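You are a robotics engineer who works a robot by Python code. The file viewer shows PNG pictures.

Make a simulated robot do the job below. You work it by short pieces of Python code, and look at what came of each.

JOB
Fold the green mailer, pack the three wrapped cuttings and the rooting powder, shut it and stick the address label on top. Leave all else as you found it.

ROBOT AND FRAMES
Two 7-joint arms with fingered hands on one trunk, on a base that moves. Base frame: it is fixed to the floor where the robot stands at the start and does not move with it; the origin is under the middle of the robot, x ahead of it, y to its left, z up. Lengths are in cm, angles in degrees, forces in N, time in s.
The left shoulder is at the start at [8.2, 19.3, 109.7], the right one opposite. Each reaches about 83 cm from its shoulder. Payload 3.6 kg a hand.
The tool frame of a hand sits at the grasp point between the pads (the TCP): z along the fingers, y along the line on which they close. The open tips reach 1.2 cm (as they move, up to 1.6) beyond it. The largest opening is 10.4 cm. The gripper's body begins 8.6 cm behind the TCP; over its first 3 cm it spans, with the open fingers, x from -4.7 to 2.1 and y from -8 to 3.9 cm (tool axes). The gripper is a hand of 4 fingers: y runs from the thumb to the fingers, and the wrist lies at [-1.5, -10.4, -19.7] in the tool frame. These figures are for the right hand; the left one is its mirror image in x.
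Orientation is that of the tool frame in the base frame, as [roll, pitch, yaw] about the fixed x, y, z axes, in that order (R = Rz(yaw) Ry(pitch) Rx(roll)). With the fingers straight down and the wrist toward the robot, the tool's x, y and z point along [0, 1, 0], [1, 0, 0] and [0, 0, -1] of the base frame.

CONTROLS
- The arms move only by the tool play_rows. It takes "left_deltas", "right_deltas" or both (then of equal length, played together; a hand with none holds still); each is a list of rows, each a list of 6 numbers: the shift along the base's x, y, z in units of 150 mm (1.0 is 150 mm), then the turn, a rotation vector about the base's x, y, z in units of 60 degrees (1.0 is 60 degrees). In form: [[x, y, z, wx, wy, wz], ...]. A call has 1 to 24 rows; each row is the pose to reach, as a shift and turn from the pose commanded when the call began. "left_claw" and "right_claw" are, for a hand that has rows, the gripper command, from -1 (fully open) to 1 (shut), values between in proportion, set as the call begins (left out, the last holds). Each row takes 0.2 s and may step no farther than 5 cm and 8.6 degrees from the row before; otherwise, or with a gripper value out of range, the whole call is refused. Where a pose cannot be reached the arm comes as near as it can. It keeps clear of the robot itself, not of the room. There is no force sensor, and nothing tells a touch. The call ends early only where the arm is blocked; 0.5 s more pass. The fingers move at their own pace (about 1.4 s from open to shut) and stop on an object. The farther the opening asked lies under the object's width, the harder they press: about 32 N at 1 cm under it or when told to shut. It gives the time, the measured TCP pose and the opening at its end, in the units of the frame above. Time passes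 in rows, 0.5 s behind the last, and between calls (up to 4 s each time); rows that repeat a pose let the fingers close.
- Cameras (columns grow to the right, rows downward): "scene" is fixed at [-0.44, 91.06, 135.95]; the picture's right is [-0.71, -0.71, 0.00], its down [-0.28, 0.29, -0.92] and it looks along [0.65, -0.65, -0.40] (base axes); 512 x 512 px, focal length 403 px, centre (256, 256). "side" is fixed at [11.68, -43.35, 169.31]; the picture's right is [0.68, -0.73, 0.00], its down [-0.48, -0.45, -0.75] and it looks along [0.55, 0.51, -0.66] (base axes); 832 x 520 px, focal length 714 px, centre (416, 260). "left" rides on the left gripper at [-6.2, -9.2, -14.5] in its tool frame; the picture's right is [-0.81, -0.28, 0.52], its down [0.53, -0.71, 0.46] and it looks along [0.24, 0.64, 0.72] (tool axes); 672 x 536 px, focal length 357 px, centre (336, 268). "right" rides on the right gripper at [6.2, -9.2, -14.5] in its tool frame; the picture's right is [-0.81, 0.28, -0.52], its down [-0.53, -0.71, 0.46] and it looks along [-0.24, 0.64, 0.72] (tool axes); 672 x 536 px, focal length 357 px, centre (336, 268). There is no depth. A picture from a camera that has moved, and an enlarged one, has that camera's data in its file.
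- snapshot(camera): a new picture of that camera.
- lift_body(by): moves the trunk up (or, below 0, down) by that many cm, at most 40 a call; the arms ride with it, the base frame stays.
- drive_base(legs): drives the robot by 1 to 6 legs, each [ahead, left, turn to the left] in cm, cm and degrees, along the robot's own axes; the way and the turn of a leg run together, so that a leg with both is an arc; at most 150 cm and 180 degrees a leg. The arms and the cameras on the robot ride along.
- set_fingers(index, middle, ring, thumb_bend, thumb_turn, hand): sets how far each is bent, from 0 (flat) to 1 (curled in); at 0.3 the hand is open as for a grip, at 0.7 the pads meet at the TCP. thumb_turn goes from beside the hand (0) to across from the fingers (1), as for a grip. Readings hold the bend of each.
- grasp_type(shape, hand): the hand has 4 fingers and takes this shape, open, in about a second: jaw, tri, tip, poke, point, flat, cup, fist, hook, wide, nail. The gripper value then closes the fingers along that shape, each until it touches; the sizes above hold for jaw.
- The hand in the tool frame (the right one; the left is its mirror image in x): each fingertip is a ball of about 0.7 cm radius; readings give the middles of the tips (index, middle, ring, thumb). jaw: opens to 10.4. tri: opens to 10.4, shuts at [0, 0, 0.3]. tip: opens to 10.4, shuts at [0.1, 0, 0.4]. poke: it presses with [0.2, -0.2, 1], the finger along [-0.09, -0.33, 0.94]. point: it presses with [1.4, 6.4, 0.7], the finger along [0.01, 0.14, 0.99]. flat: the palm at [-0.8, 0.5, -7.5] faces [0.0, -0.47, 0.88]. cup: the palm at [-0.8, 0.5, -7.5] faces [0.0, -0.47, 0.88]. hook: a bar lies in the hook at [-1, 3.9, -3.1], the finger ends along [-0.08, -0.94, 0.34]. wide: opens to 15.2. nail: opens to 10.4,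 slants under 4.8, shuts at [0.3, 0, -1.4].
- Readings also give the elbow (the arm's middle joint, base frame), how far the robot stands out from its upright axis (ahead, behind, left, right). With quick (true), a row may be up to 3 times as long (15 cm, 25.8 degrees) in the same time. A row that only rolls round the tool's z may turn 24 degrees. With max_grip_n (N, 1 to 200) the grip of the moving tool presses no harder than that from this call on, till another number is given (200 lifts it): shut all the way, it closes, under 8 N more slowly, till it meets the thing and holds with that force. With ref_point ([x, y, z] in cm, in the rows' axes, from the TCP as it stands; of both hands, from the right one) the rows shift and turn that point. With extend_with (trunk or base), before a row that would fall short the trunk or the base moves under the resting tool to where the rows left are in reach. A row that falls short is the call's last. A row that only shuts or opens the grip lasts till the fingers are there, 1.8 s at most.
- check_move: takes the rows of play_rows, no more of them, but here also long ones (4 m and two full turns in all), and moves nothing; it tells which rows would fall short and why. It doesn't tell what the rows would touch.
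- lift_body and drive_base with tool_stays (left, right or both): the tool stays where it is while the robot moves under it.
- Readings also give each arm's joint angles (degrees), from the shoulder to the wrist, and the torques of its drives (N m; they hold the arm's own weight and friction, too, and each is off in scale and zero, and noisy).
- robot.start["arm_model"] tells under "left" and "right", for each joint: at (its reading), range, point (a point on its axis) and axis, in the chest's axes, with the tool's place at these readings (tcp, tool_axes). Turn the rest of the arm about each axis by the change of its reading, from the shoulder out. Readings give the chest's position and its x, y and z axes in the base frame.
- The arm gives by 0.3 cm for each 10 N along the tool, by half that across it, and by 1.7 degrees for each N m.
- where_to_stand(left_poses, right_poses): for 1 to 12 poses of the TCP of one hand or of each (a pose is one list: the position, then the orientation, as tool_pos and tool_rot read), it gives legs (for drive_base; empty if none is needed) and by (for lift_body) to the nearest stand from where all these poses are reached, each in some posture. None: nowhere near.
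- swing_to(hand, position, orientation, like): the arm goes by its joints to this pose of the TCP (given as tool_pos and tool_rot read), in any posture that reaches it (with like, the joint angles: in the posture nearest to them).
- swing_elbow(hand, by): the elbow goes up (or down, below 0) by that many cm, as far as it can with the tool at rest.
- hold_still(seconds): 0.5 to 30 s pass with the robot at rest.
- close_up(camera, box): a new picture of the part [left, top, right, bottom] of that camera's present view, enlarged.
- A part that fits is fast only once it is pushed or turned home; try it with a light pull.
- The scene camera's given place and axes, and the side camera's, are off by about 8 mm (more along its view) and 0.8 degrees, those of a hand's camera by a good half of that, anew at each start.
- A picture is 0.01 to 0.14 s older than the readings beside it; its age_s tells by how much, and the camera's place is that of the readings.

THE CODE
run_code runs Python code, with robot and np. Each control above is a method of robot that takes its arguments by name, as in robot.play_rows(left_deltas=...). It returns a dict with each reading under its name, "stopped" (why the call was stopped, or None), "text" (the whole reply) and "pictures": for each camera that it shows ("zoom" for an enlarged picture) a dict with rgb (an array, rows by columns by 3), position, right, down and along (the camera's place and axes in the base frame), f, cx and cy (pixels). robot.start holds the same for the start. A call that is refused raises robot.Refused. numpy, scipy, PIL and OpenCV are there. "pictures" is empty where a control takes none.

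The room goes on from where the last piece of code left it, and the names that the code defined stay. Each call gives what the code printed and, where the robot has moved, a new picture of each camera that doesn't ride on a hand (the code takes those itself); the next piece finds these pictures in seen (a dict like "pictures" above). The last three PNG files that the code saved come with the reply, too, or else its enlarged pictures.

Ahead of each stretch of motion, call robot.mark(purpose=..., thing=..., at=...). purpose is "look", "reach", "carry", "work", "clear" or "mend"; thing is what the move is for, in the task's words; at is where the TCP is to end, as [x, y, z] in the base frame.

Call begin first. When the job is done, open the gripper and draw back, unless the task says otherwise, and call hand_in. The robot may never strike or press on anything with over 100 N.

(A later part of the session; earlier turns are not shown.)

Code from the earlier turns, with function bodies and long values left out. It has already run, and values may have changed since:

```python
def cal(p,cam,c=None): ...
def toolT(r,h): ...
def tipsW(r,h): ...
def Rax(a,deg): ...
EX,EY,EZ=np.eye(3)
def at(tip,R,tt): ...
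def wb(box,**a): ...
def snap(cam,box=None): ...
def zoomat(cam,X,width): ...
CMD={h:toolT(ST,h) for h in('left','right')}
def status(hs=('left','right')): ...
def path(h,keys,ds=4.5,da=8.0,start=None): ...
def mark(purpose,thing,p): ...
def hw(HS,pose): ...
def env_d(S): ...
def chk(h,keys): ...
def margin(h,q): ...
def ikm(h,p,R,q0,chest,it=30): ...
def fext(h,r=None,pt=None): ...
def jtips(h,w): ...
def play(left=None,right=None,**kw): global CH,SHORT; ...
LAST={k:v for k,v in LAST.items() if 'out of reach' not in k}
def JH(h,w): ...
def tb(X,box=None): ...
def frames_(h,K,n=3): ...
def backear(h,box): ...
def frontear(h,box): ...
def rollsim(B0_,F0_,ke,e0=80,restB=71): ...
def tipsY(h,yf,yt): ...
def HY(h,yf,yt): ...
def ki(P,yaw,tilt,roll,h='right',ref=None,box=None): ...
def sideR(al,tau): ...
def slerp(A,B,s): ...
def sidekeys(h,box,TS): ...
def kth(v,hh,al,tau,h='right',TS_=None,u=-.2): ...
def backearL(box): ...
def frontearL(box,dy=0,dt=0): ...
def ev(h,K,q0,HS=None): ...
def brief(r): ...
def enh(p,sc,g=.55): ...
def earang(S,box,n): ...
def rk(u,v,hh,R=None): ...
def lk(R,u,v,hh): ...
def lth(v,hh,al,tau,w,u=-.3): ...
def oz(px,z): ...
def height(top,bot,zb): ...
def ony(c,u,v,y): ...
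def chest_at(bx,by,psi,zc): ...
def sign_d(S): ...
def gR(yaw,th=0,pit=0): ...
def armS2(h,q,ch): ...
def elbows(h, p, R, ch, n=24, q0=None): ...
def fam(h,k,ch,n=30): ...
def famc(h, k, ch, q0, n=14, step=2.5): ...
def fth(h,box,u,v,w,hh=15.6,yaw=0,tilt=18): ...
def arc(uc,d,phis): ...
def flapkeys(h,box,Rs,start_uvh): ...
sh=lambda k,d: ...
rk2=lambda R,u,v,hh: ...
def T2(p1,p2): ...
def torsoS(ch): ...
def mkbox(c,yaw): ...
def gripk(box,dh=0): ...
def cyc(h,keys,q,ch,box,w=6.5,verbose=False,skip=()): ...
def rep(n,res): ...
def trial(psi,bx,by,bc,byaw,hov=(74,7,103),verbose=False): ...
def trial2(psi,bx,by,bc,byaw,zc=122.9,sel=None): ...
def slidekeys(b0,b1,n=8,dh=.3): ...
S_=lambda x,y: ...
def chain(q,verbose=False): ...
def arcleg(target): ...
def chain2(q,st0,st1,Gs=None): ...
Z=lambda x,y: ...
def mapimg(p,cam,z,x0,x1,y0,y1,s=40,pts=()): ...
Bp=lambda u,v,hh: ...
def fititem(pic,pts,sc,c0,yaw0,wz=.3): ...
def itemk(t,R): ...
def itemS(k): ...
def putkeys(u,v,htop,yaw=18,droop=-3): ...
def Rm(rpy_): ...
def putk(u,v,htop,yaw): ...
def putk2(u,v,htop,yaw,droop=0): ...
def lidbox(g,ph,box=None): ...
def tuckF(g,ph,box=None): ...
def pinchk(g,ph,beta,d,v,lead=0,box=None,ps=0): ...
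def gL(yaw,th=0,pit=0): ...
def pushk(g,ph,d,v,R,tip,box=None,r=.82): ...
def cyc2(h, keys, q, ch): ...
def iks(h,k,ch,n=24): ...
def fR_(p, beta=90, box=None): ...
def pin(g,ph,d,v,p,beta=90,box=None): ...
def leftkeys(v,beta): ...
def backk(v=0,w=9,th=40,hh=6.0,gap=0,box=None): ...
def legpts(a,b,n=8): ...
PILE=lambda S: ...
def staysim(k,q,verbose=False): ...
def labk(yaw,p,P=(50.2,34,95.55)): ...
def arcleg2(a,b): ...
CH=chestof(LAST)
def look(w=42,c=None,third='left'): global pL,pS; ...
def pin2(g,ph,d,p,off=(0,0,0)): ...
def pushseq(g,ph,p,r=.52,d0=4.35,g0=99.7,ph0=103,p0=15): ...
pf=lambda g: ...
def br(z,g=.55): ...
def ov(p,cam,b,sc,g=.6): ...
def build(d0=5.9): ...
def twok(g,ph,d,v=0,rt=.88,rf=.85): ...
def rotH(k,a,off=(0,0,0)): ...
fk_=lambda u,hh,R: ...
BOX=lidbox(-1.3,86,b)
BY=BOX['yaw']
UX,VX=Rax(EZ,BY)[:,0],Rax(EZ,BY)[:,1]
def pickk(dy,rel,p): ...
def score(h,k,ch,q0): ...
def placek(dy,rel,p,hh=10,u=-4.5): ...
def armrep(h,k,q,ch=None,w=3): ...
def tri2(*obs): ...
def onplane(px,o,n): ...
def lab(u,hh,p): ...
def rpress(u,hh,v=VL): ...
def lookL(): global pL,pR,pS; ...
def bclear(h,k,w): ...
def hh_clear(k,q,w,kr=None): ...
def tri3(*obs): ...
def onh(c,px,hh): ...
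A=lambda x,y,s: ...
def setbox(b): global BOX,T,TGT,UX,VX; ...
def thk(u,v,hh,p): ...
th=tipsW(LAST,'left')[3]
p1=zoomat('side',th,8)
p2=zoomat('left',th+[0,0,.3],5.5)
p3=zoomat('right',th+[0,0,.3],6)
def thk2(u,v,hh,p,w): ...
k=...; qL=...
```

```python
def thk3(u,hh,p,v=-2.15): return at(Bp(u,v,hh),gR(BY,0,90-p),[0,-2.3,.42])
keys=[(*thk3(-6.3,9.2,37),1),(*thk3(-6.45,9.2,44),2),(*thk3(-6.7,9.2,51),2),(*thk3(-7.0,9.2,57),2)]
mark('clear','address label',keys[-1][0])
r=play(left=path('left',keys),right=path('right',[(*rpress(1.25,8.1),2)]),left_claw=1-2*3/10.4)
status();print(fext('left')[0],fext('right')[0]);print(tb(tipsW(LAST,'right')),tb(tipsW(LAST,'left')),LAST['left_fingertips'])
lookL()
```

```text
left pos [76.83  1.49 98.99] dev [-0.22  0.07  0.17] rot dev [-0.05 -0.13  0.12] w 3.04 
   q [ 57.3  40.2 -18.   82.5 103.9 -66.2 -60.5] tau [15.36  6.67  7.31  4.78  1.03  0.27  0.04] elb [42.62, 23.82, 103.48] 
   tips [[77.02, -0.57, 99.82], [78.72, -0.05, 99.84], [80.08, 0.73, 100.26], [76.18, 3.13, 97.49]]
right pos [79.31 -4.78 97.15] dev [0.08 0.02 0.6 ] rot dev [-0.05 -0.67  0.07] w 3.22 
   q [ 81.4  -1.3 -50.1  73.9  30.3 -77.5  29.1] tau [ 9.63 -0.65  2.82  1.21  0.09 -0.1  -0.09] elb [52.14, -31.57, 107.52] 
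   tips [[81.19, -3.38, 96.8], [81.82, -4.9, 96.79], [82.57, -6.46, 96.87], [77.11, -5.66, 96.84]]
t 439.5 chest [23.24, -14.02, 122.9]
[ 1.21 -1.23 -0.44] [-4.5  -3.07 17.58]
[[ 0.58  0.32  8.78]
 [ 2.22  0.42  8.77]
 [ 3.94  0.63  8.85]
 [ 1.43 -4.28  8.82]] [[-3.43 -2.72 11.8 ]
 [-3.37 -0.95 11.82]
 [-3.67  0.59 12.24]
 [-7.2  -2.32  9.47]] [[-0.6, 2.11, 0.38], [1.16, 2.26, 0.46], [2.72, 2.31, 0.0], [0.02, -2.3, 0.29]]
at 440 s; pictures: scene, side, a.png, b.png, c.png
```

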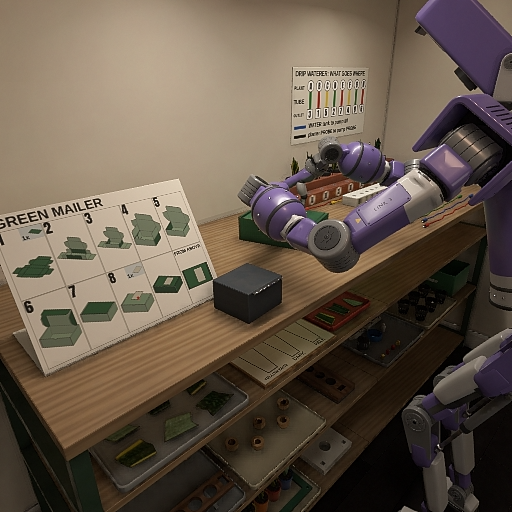

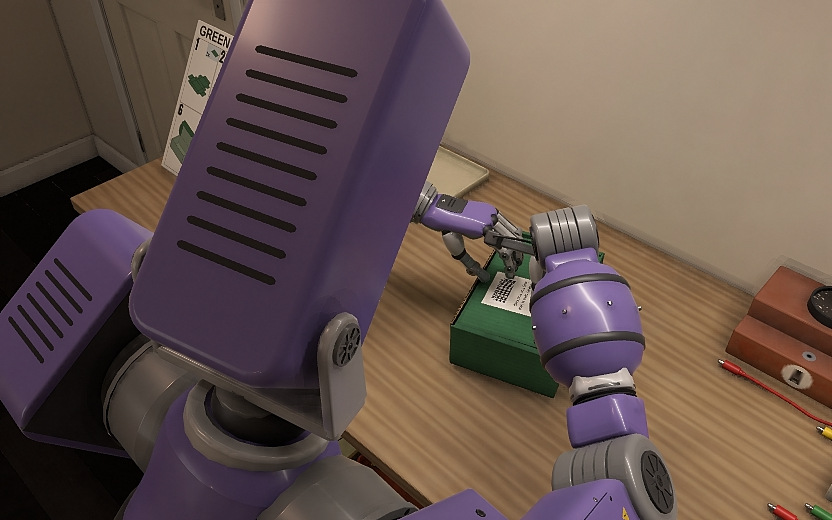

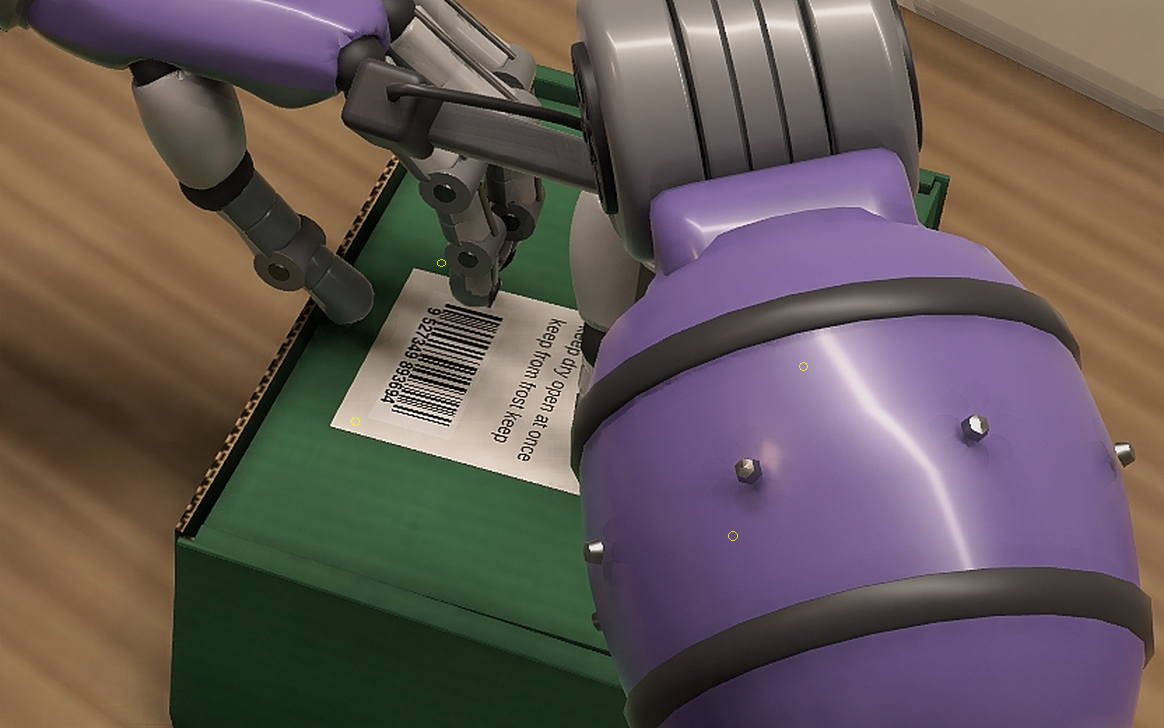

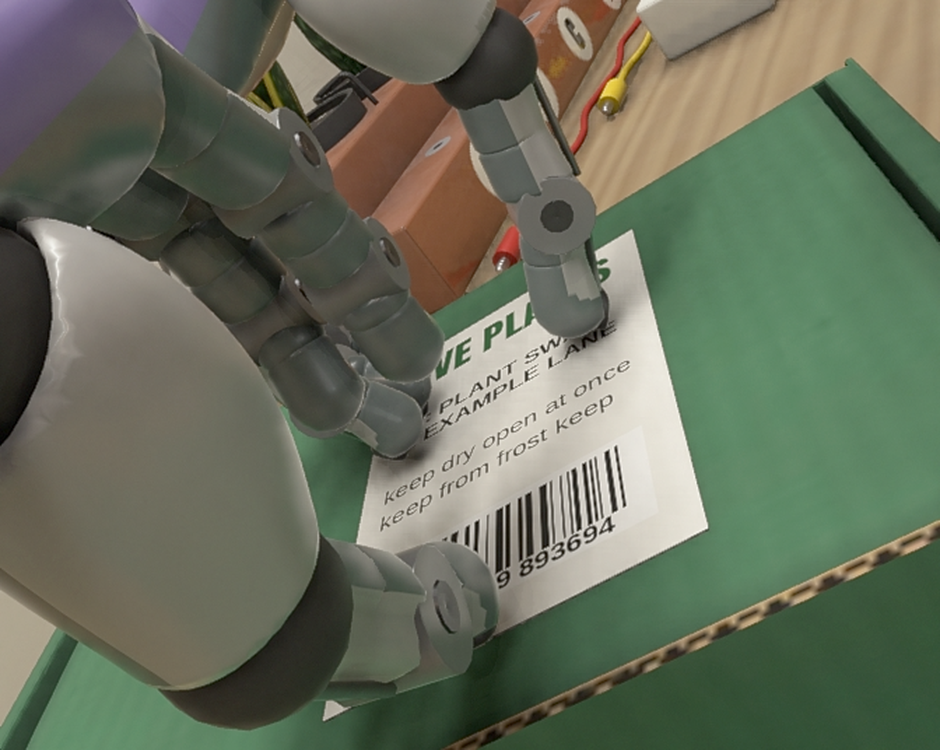

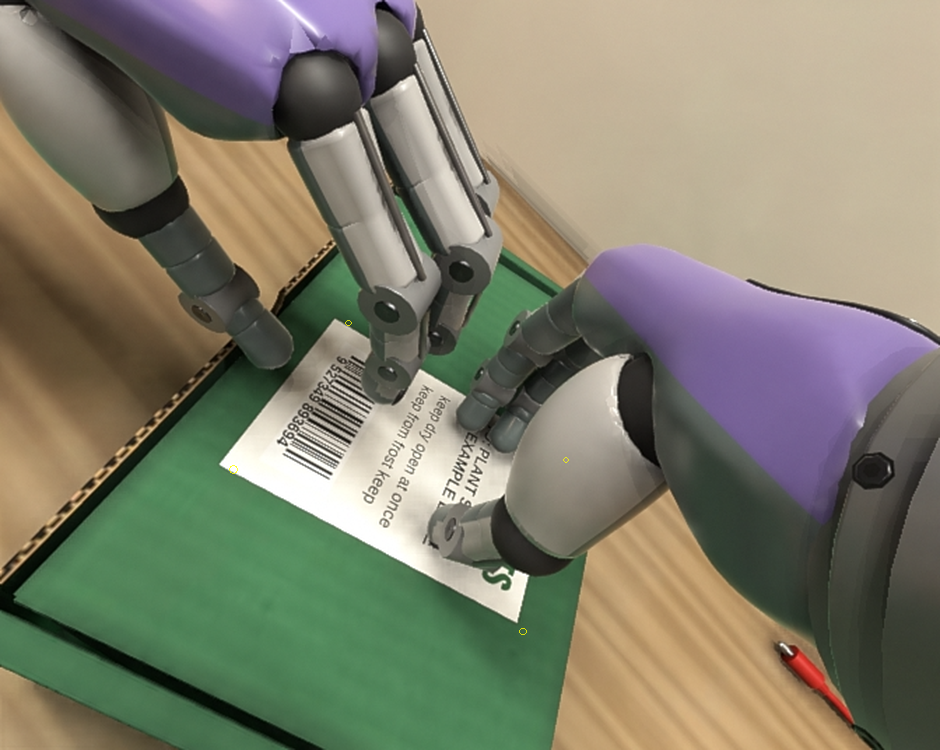

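```python
b=wb(BOX);b['c']=np.array(BOX['c'])-0.4*UX[:2];b['yaw']=BOX['yaw']-0.6
pS=zoomat('side',Bp(-2,-2,6),48);ov(pS,'side',b,1.5,.75).save('a.png')
setbox(b)
print(tb(tipsW(LAST,'right')))
L1=path('left',[(*thk3(-8.0,11.2,57),2),(*thk3(-10,14.5,55),2),(*thk3(-12,17.5,53),2)])
up=(CMD['right'][0]+[0,0,1.5],CMD['right'][1])
R1=path('right',[(*up,1),(*rpress(3.4,9.8),2),(*rpress(3.4,9.0),1),(*rpress(3.4,8.3),2)])
kL2=[(np.array([71.,12.,110.]),gR(-58,0,40)),(np.array([66.,17.,114.]),gR(-46,0,40))]
L2=path('left',kL2,ds=3,da=5,start=L1[-1])
R2=path('right',[(*rpress(3.4,9.8),1),(*rpress(2.2,10.5),1),(*rpress(-2.7,10.5),2),(*rpress(-3.9,9.7),1),(*rpress(-3.9,8.9),1),(*rpress(-3.9,8.15),2)],start=R1[-1])
qL=np.array(LAST['left_joint angles']);qR=np.array(LAST['right_joint angles'])
print(len(L1),len(R1),len(L2),len(R2))
LL=L1+L2+[L2[-1]]*3;RR=R1+R2
for i,(kl,kr) in enumerate(zip(LL,RR)):
    qL,e,_=ikm('left',kl[0],kl[1],qL,CH);qR,e2,_=ikm('right',kr[0],kr[1],qR,CH);AR=armS2('right',qR,CH);w=3 if i<6 else 10.4
    print(i,bclear('left',kl,w)['F'],armrep('left',kl,qL,w=w),'hh %.1f'%hh_clear(kl,qL,w,kr),'sign %.1f'%env_d(np.vstack([hw(JH('left',w),kl),armS2('left',qL,CH)]))['sign'].min(),'| R m%.0f e%.2f'%(margin('right',qR).min(),e2))
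print(chk('right',[R1[-1],R2[-1]]),chk('left',[L1[-1]]+kL2))
```

```text
[[ 0.98  0.33  8.78]
 [ 2.62  0.45  8.77]
 [ 4.34  0.68  8.85]
 [ 1.87 -4.26  8.82]]
6 6 6 8
0 1.75 [ 58.  41. -18.  83. 104. -67. -60.] elb[ 43.  24. 104.] table 9.4 disp 5.5 label 5.7 self 20.8 m48 hh 3.2 sign 12.4 | R m21 e0.03
1 2.55 [ 58.  42. -17.  83. 105. -68. -59.] elb[ 43.  25. 104.] table 10.4 disp 5.7 label 5.7 self 21.1 m47 hh 4.8 sign 12.1 | R m22 e0.01
2 4.23 [ 59.  43. -15.  84. 107. -69. -58.] elb[ 43.  25. 105.] table 11.0 disp 6.1 label 5.9 self 21.3 m46 hh 6.4 sign 11.5 | R m23 e0.01
3 6.03 [ 59.  45. -14.  85. 109. -70. -58.] elb[ 42.  26. 105.] table 11.5 disp 6.5 label 6.1 self 21.6 m45 hh 7.3 sign 11.1 | R m23 e0.01
4 7.74 [ 59.  46. -12.  85. 110. -71. -57.] elb[ 42.  26. 106.] table 12.1 disp 7.0 label 6.4 self 21.9 m44 hh 8.3 sign 10.8 | R m23 e0.00
5 9.49 [ 59.  47. -11.  85. 112. -72. -57.] elb[ 42.  27. 106.] table 12.6 disp 7.5 label 6.7 self 22.1 m43 hh 9.4 sign 10.6 | R m23 e0.00
6 11.5 [ 54.  51.  -6.  90. 114. -69. -55.] elb[ 40.  29. 106.] table 13.4 disp 8.7 label 7.3 self 22.7 m46 hh 8.7 sign 11.7 | R m23 e0.03
7 13.56 [ 47.  54.  -1.  95. 115. -66. -53.] elb[ 37.  30. 107.] table 14.7 disp 9.8 label 8.4 self 23.4 m49 hh 8.9 sign 13.2 | R m22 e0.02
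8 15.65 [ 40.  57.   6.  99. 117. -63. -51.] elb[ 35.  31. 107.] table 16.3 disp 10.9 label 10.1 self 23.9 m45 hh 8.2 sign 14.9 | R m19 e0.00
9 18.06 [ 31.  60.  15. 104. 118. -60. -48.] elb[ 32.  32. 108.] table 18.3 disp 12.6 label 11.9 self 24.5 m40 hh 7.5 sign 16.7 | R m16 e0.00
10 20.45 [ 22.  61.  25. 108. 117. -58. -44.] elb[ 30.  33. 108.] table 19.9 disp 14.4 label 13.3 self 24.8 m36 hh 8.2 sign 18.4 | R m15 e0.04
11 22.84 [ 15.  60.  35. 112. 115. -59. -39.] elb[ 28.  33. 108.] table 21.3 disp 16.1 label 14.7 self 24.9 m32 hh 10.4 sign 20.0 | R m15 e0.01
12 22.84 [ 15.  60.  35. 112. 115. -59. -39.] elb[ 28.  33. 108.] table 21.3 disp 16.1 label 14.7 self 24.9 m32 hh 10.6 sign 20.0 | R m15 e0.00
13 22.84 [ 15.  60.  35. 112. 115. -59. -39.] elb[ 28.  33. 108.] table 21.3 disp 16.1 label 14.7 self 24.9 m32 hh 10.7 sign 20.0 | R m15 e0.00
every row is in reach every row is in reach
at 440 s; pictures: scene, side, a.png
```

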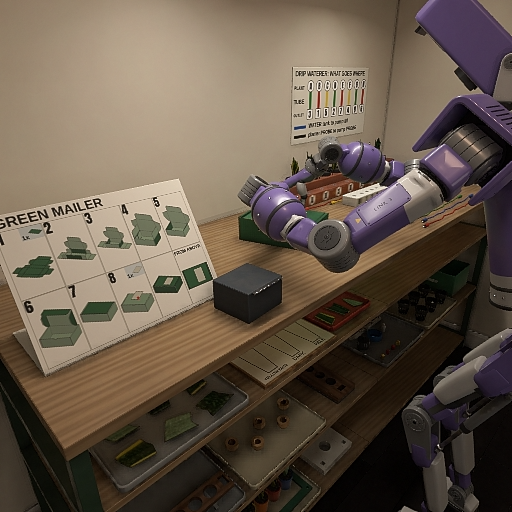

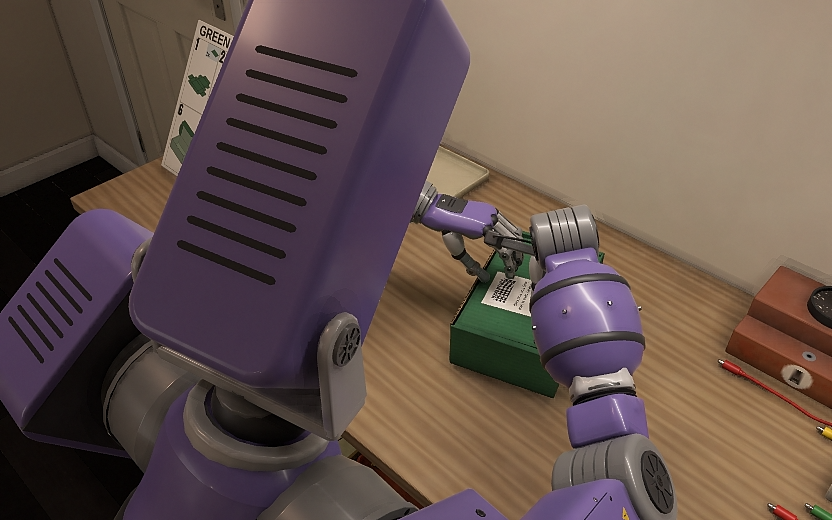

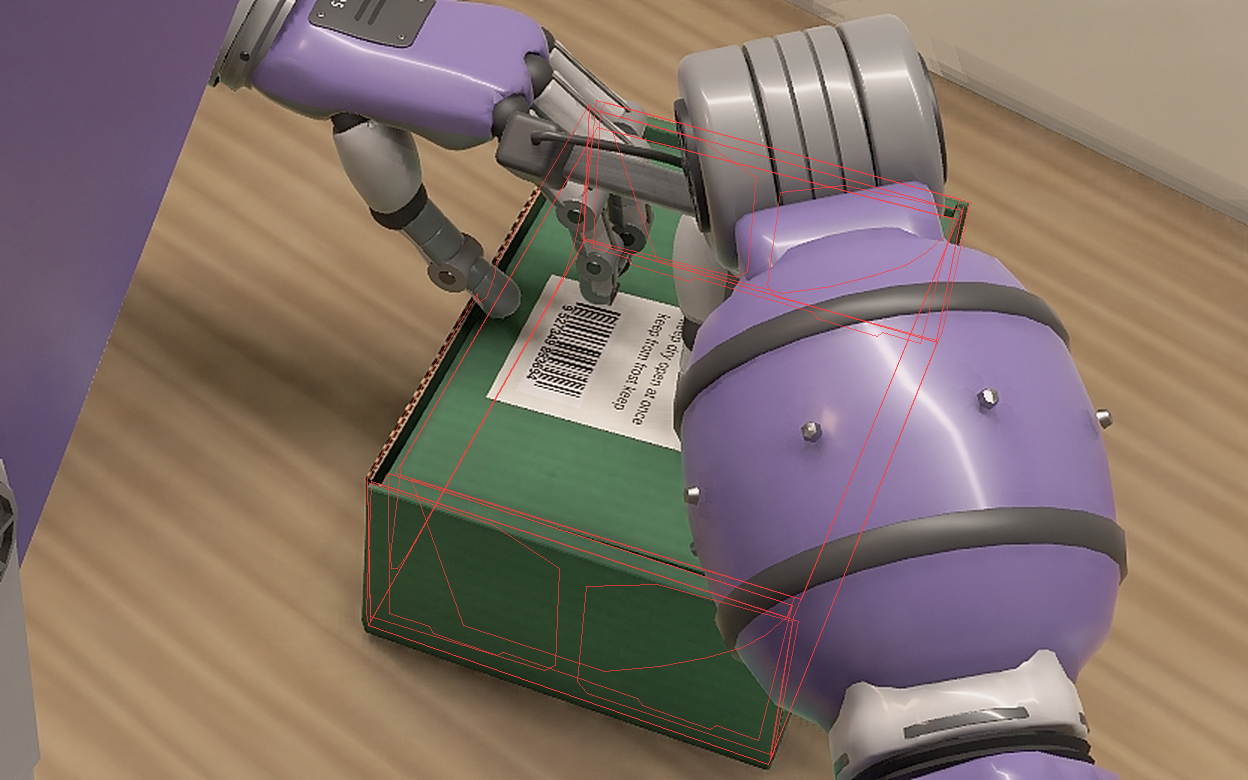

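```python
mark('work','address label',R1[-1][0])
r=play(left=L1,right=R1)
print(fext('right')[0],tb(tipsW(LAST,'right')),toolT(LAST,'right')[0]-CMD['right'][0])
pA=zoomat('left',Bp(0,-2,8),20)
mark('work','address label',R2[-1][0])
r=play(left=L2,right=R2,left_claw=-1)
status();print(fext('right')[0],tb(tipsW(LAST,'right')))
lookL()
```

```text
[-1.46 -1.21 14.66] [[ 2.63  0.3   8.83]
 [ 4.25  0.41  8.78]
 [ 5.99  0.65  8.9 ]
 [ 3.52 -4.29  8.88]] [0.05 0.09 0.46]
left pos [ 65.92  16.96 113.9 ] dev [-0.08 -0.04 -0.1 ] rot dev [ 0.07 -0.07  0.1 ] w 10.09 
   q [ 15.7  58.9  35.5 112.1 113.2 -60.2 -38.4] tau [ 7.67 12.81  8.27  2.35  0.88  0.54 -0.03] elb [27.78, 32.83, 107.11] 
   tips [[68.54, 13.25, 117.31], [69.99, 14.23, 117.36], [70.9, 15.6, 117.74], [62.82, 20.16, 109.82]]
right pos [77.7   0.45 96.99] dev [ 0.23 -0.04  0.39] rot dev [-0.02 -0.22  0.01] w 3.28 
   q [ 90.8  -3.1 -67.1  69.7  39.3 -71.4  42.6] tau [12.11 -1.37  5.1   2.2   0.28 -0.02 -0.07] elb [53.44, -30.42, 111.1] 
   tips [[79.58, 1.85, 96.63], [80.16, 0.32, 96.55], [80.96, -1.24, 96.69], [75.47, -0.51, 96.68]]
t 443.3 chest [23.49, -14.03, 122.93]
[-1.15 -1.74 11.52] [[-4.49  0.44  8.61]
 [-2.86  0.51  8.53]
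 [-1.13  0.78  8.67]
 [-3.54 -4.21  8.66]]
at 443 s; pictures: scene, side, a.png, b.png, c.png
```

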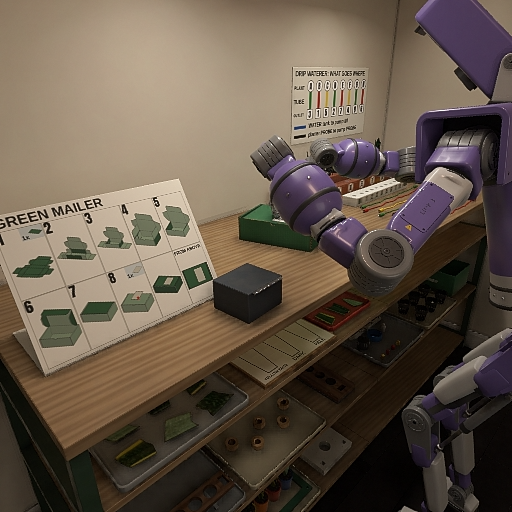

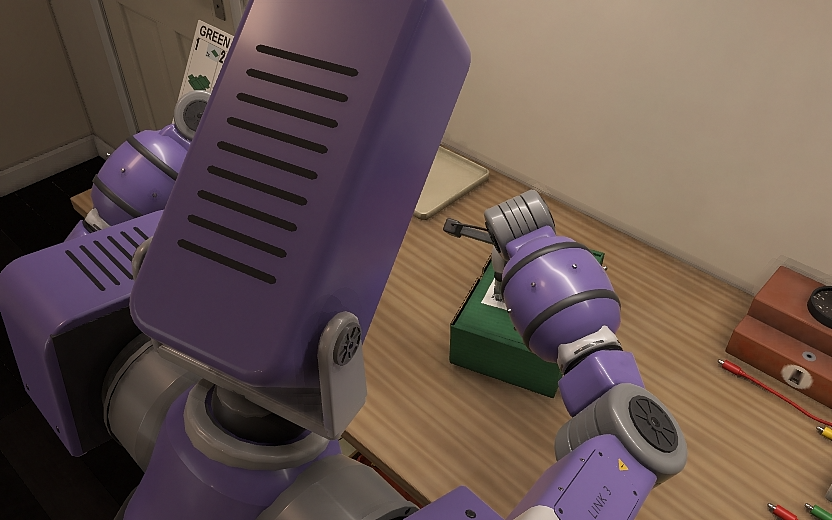

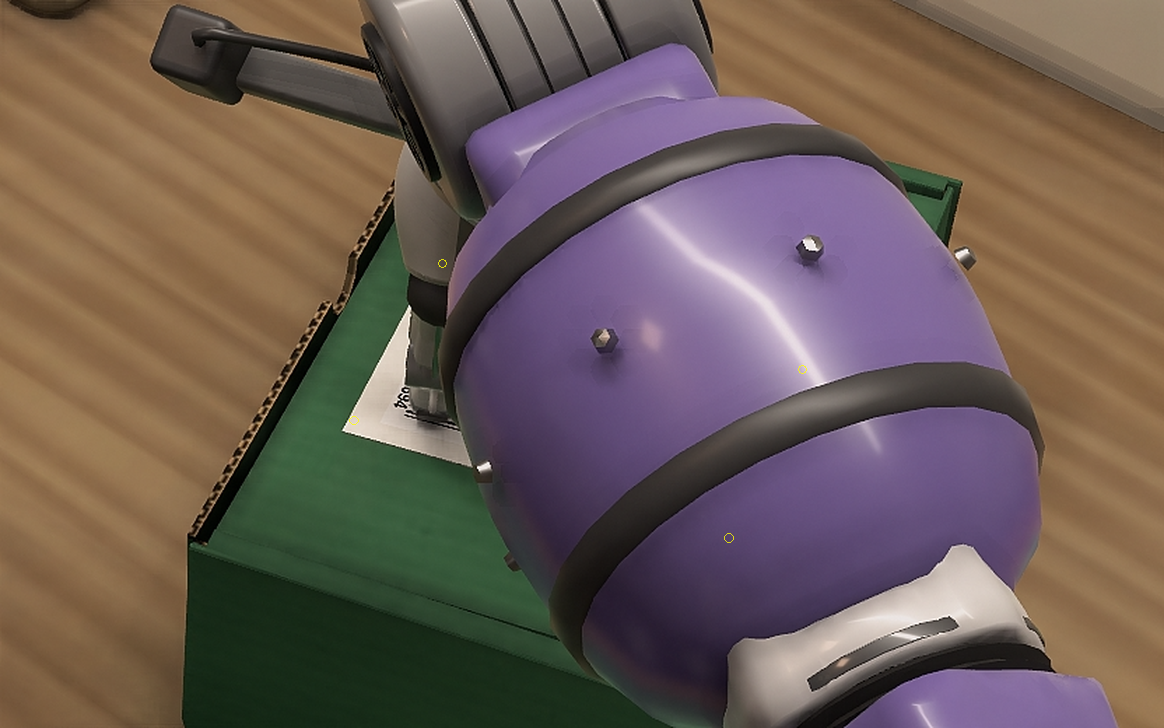

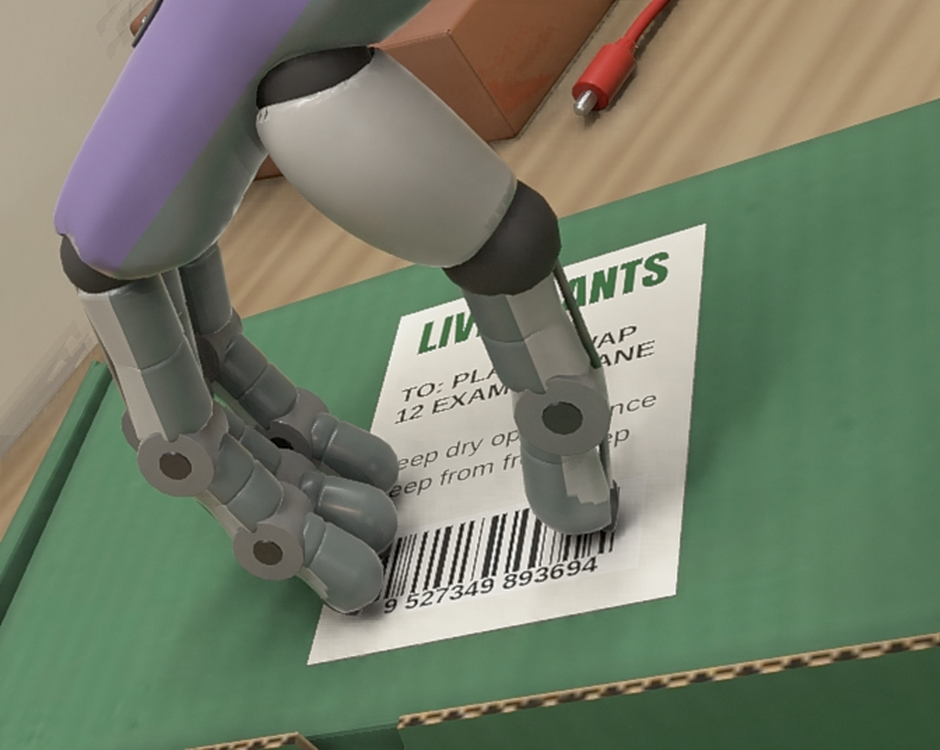

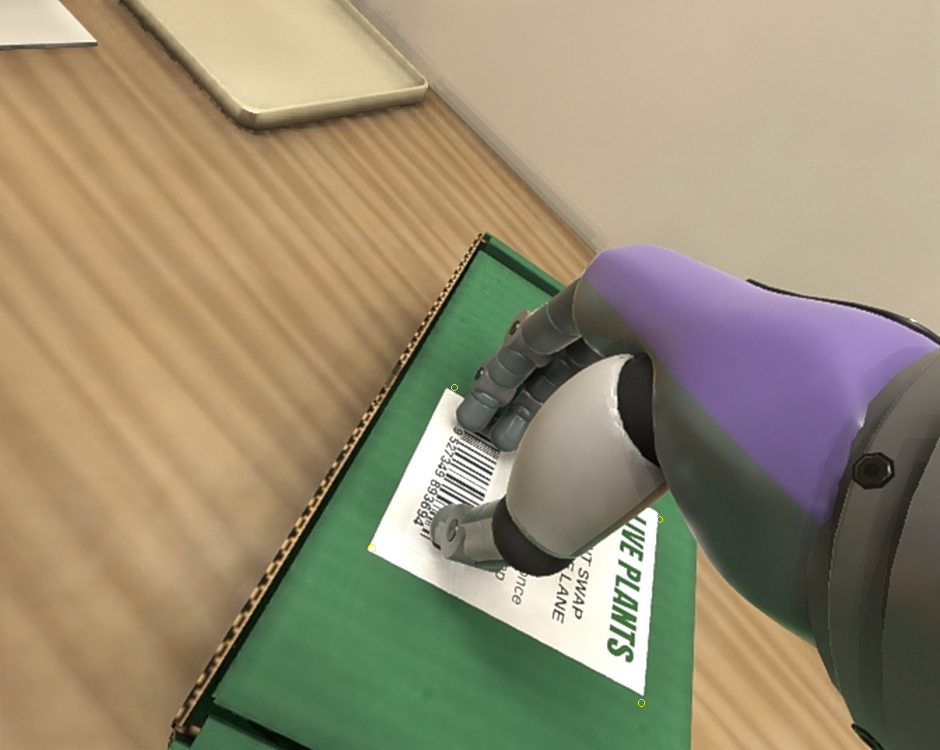

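```python
p0=CMD['right'][0];Rr=CMD['right'][1]
Rend=Rax(EZ,-8)@Rax(EY,-22)@Rr
keys=[(p0+[0,0,3],Rr,1),(p0+[-1,-2,7],Rax(EY,-5)@Rr,1),(np.array([72.,-12.,110.]),slerp(Rr,Rend,.65)),(np.array([66.,-25.,112.]),Rend)]
qR=np.array(LAST['right_joint angles'])
print(Rend.round(2))
rows=path('right',keys)
for k in rows:
    qR,e,_=ikm('right',k[0],k[1],qR,CH);print(k[0].round(0),armrep('right',k,qR,w=10.4),'e%.2f'%e)
print(chk('right',keys))
```

```text
[[-0.25  0.9   0.35]
 [ 0.97  0.25  0.03]
 [-0.06  0.35 -0.94]]
[ 77.   0. 100.] [ 93.  -3. -66.  71.  41. -75.  43.] elb[ 54. -30. 113.] table 10.4 disp 31.8 label 34.1 self 11.4 m20 e0.00
[ 76.  -2. 104.] [ 94.   2. -65.  83.  39. -79.  46.] elb[ 54. -33. 113.] table 14.2 disp 34.1 label 36.6 self 12.8 m25 e0.01
[ 75.  -5. 106.] [ 94.   9. -64.  95.  38. -84.  50.] elb[ 54. -37. 113.] table 16.0 disp 37.0 label 39.8 self 14.3 m31 e0.00
[ 73.  -9. 108.] [ 95.  14. -63. 105.  37. -88.  53.] elb[ 54. -40. 114.] table 17.9 disp 40.3 label 43.1 self 13.6 m27 e0.00
[ 72. -12. 110.] [ 95.  20. -61. 114.  37. -92.  55.] elb[ 53. -43. 114.] table 19.6 disp 43.8 label 46.4 self 10.9 m23 e0.00
[ 70. -15. 110.] [ 94.  26. -59. 121.  37. -93.  55.] elb[ 52. -46. 114.] table 19.3 disp 46.5 label 49.0 self 9.9 m22 e0.00
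[ 69. -18. 111.] [ 92.  32. -57. 128.  38. -94.  56.] elb[ 50. -49. 114.] table 19.3 disp 49.4 label 51.7 self 9.4 m16 e0.00
[ 68. -22. 112.] [ 91.  39. -55. 134.  39. -93.  56.] elb[ 48. -52. 114.] table 19.3 disp 52.4 label 54.6 self 9.5 m10 e0.00
[ 66. -25. 112.] [ 89.  46. -51. 140.  40. -91.  56.] elb[ 45. -55. 114.] table 19.7 disp 55.4 label 57.5 self 10.1 m4 e0.00
every row is in reach
at 443 s; pictures: scene, side
```

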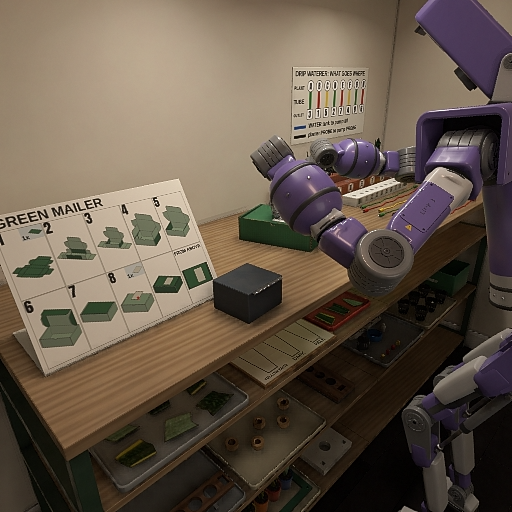

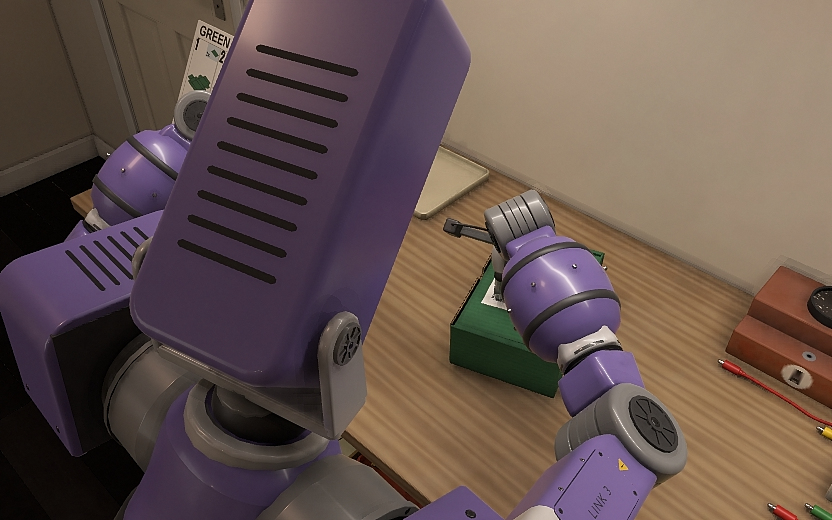

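```python
keys=[(p0+[-1,-2,7],Rax(EY,-5)@Rr,1),(np.array([73.5,-12.,109.]),slerp(Rr,Rend,.65)),(np.array([71.,-25.,111.]),Rend)]
mark('clear','green mailer',keys[-1][0])
r=play(right=[(p0+[0,0,3],Rr)])
r=play(right=path('right',keys),right_claw=-1)
status()
pS=zoomat('side',Bp(0,0,6),46);enh(pS,1.5,.75).save('a.png')
pL=zoomat('left',Bp(0,0,6),36);enh(pL,1.5,.7).save('b.png')
pR=snap('right');enh(pR,1.5,.75).save('c.png')
```

```text
left pos [ 66.08  16.93 113.9 ] dev [ 0.08 -0.07 -0.1 ] rot dev [ 0.07 -0.21  0.1 ] w 10.09 
   q [ 15.6  58.9  35.3 112.1 113.2 -60.2 -38.6] tau [ 6.76 13.    8.54  2.75  0.81  0.56  0.02] elb [27.9, 32.76, 107.67] 
   tips [[68.69, 13.22, 117.32], [70.14, 14.2, 117.37], [71.06, 15.57, 117.75], [62.99, 20.13, 109.82]]
right pos [ 71.24 -25.   111.08] dev [0.24 0.   0.08] rot dev [-0.01 -0.17 -0.15] w 15.08 
   q [ 95.2  47.2 -61.7 128.9  39.5 -79.9  55.4] tau [11.05  1.86  9.26  0.67 -0.61  0.35 -0.08] elb [45.76, -55.47, 116.57] 
   tips [[78.11, -22.34, 115.25], [78.51, -23.98, 115.25], [78.87, -25.69, 115.76], [63.25, -27.13, 109.52]]
t 445.9 chest [23.53, -13.97, 123.01]
at 446 s; pictures: scene, side, a.png, b.png, c.png
```

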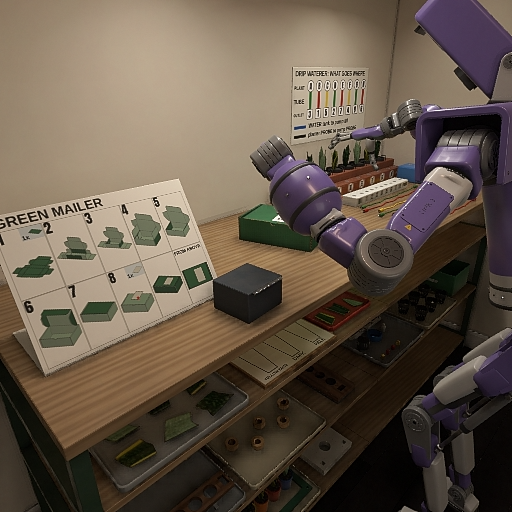

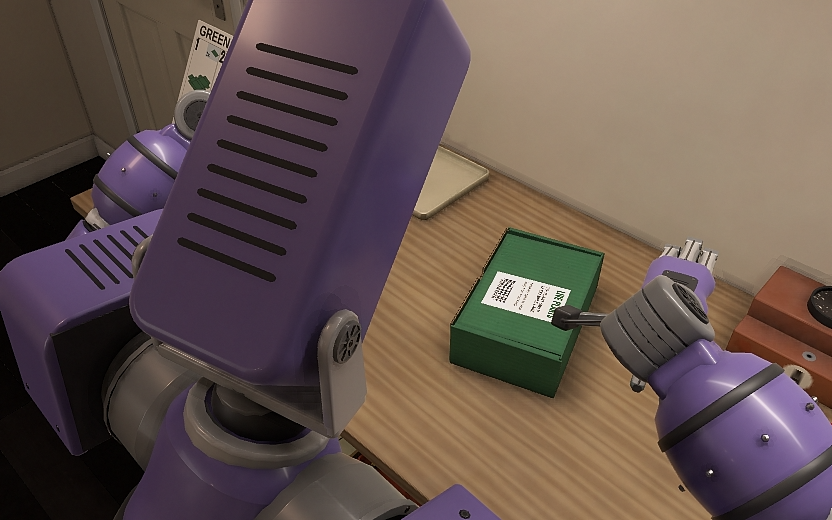

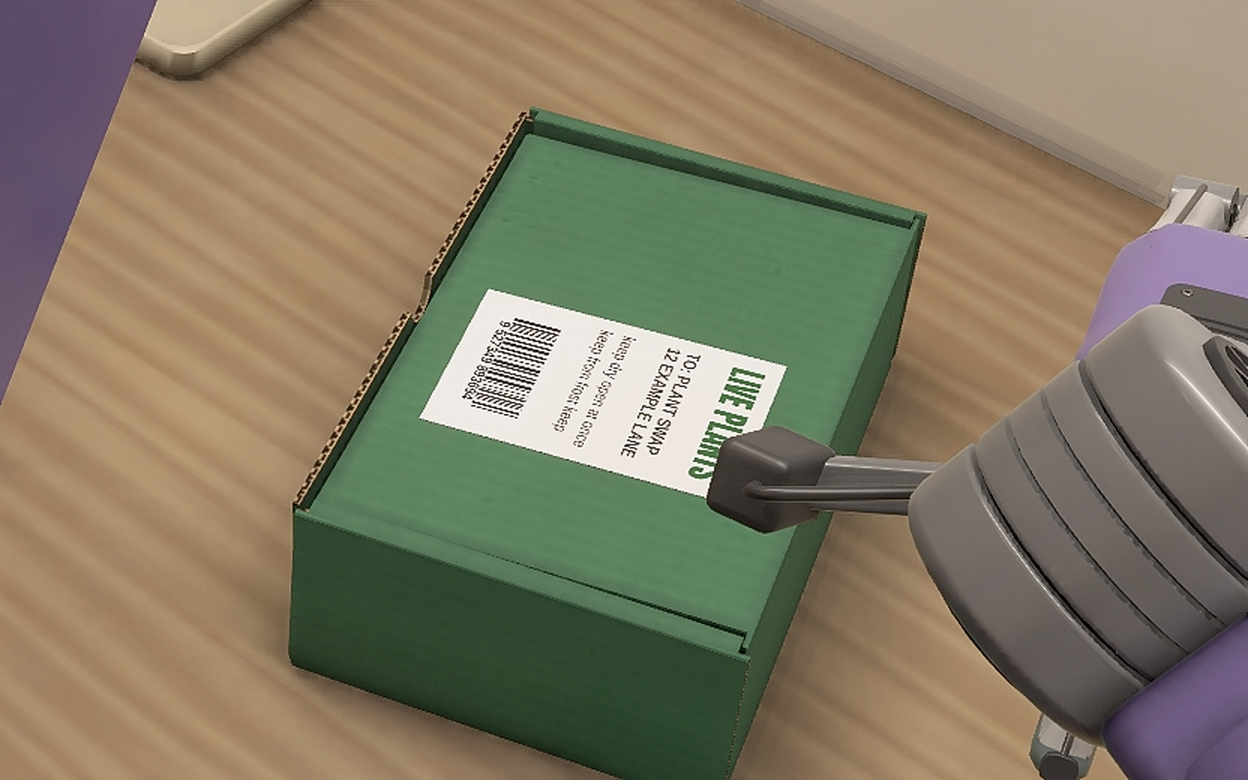

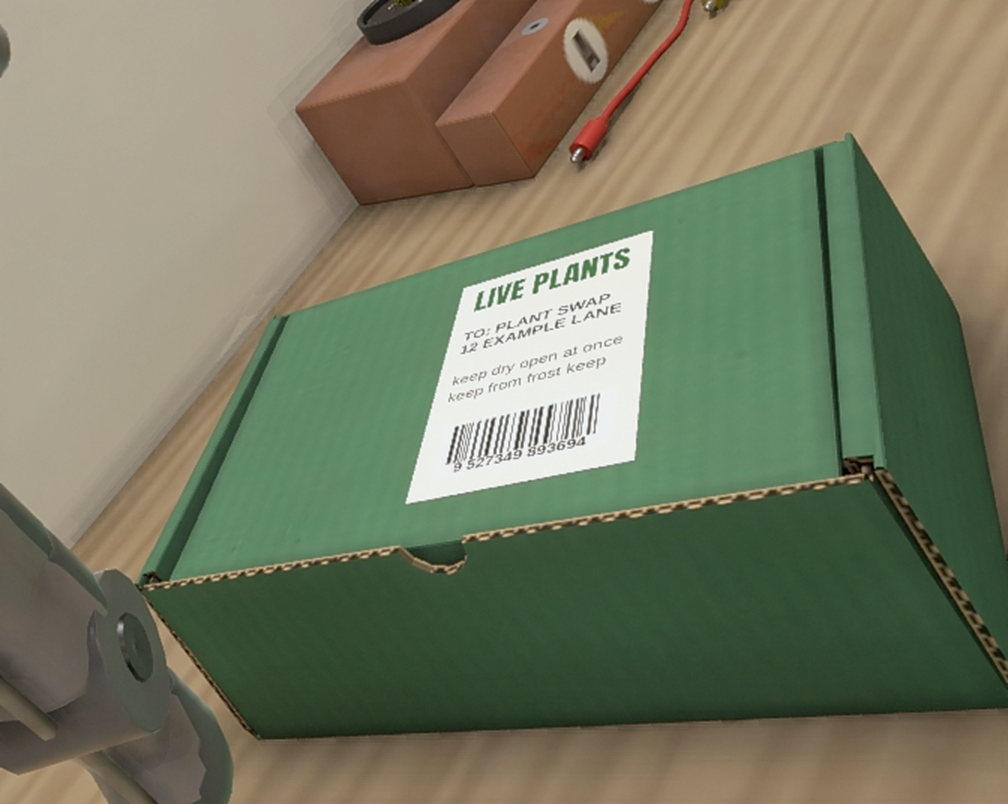

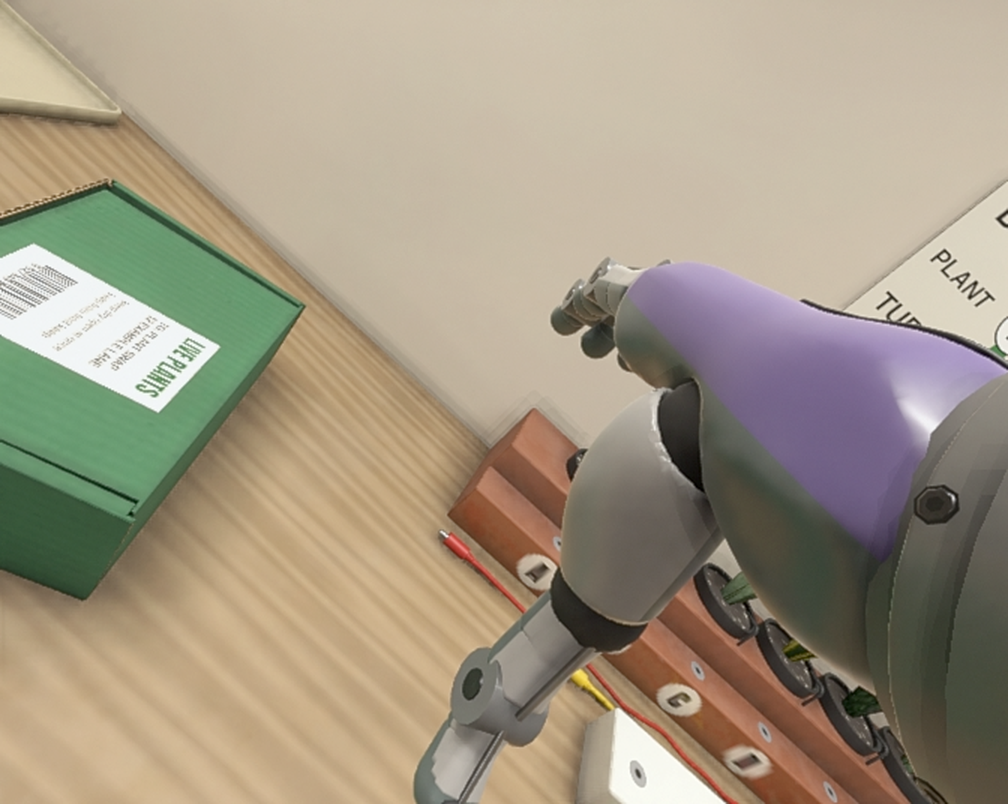

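```python
s0=robot.start['pictures']
n1=snap('scene');n2=snap('side')
a=np.hstack([s0['scene']['rgb'],n1['rgb']]);enh({'rgb':a},1.5,.7).save('a.png')
a=np.vstack([s0['side']['rgb'],n2['rgb']]);enh({'rgb':a},1.1,.7).save('b.png')
z=snap('scene',[110,225,225,340]);enh(z,1.6,.7).save('c.png')
cS=cal(pS,'side');cL=cal(pL,'left');cR=cal(pR,'right')
for n,o in dict(nearL=[(cS,A(489,289,1.5)),(cL,A(406,503,1.5)),(cR,A(35,244,1.5))],nearR=[(cS,A(420,417,1.5)),(cL,A(635,460,1.5))],farL=[(cS,A(788,366,1.5)),(cL,A(463,287,1.5)),(cR,A(219,346,1.5))],farR=[(cL,A(653,231,1.5)),(cR,A(159,411,1.5))]).items():
    X,e=tri3(*o);print(n,tb(X).round(2),e)
```

```text
nearL [[-5.99  1.62  7.53]] [0.08, 0.06, 0.13]
nearR [[-5.91 -6.02  7.54]] [0.03, 0.03]
farL [[5.38 1.78 7.91]] [0.05, 0.05, 0.1]
farR [[ 5.59 -5.7   7.85]] [0.15, 0.15]
at 446 s; pictures: a.png, b.png, c.png
```

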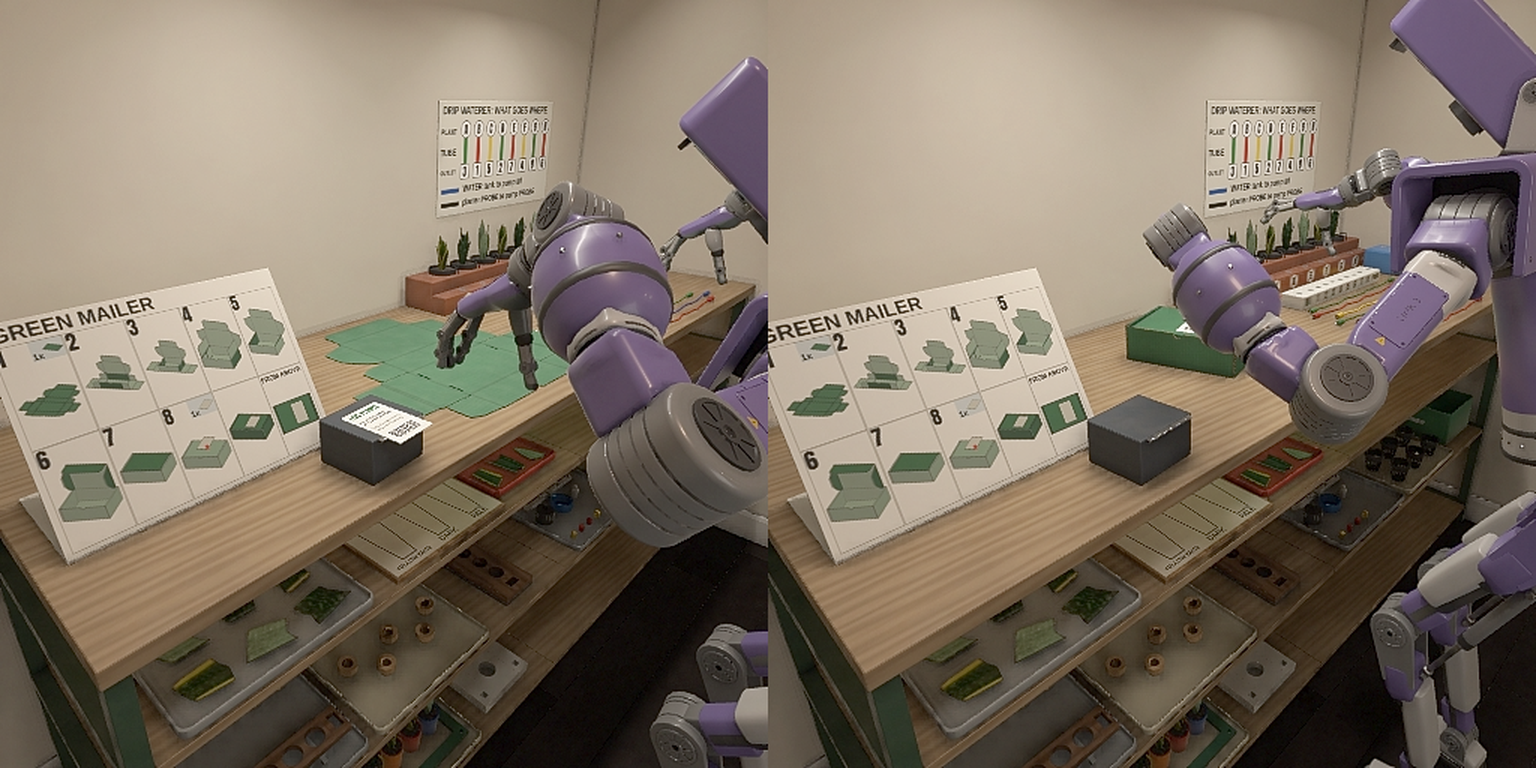

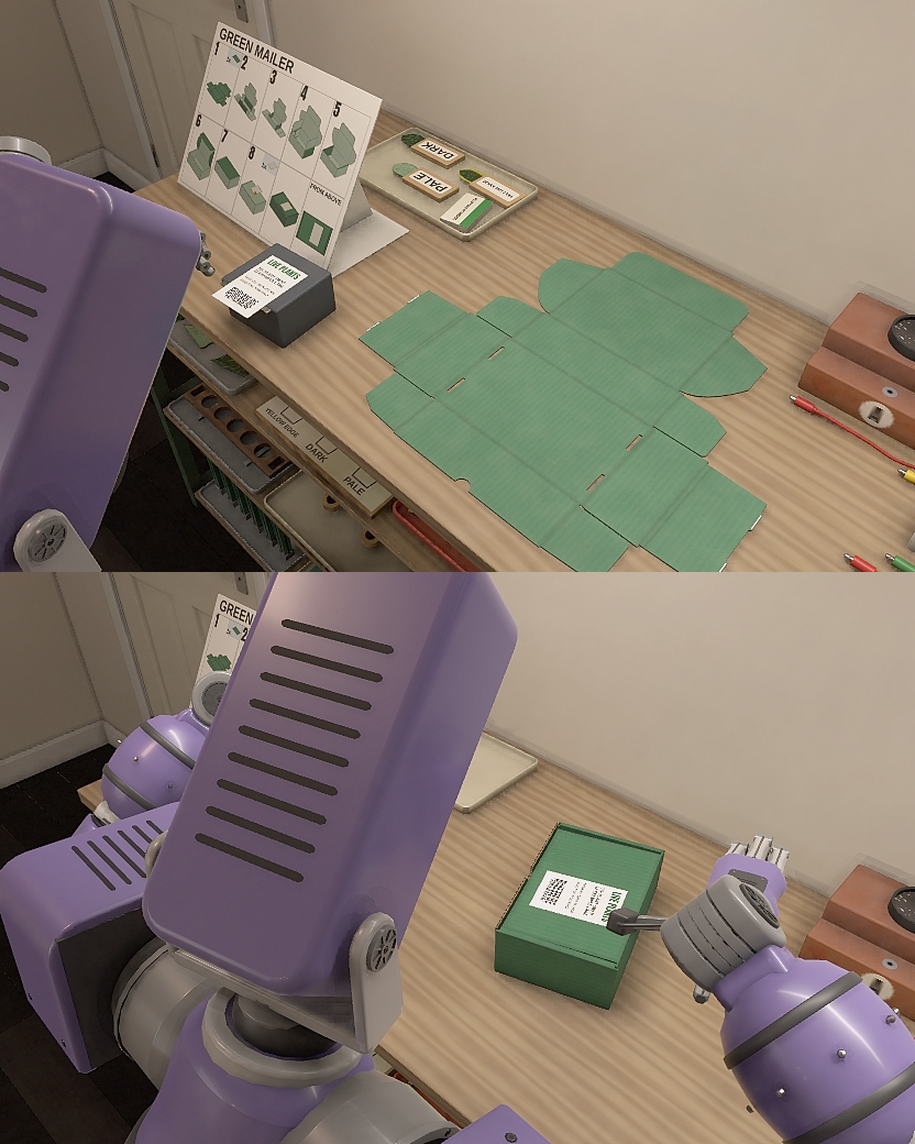

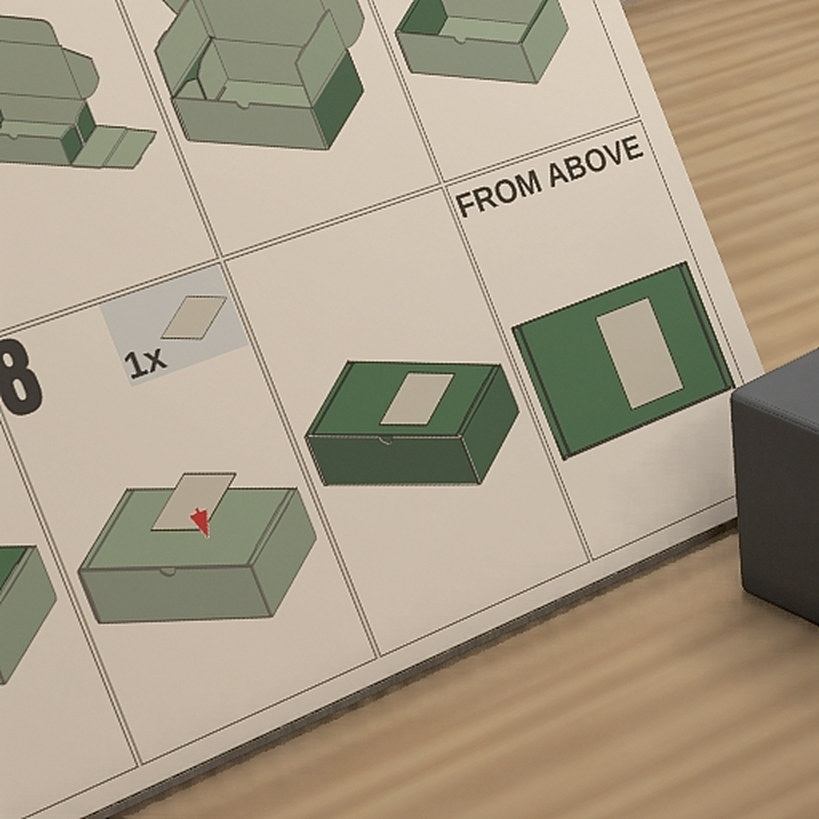

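Request:
hand_in()

```text
Handed in.
```

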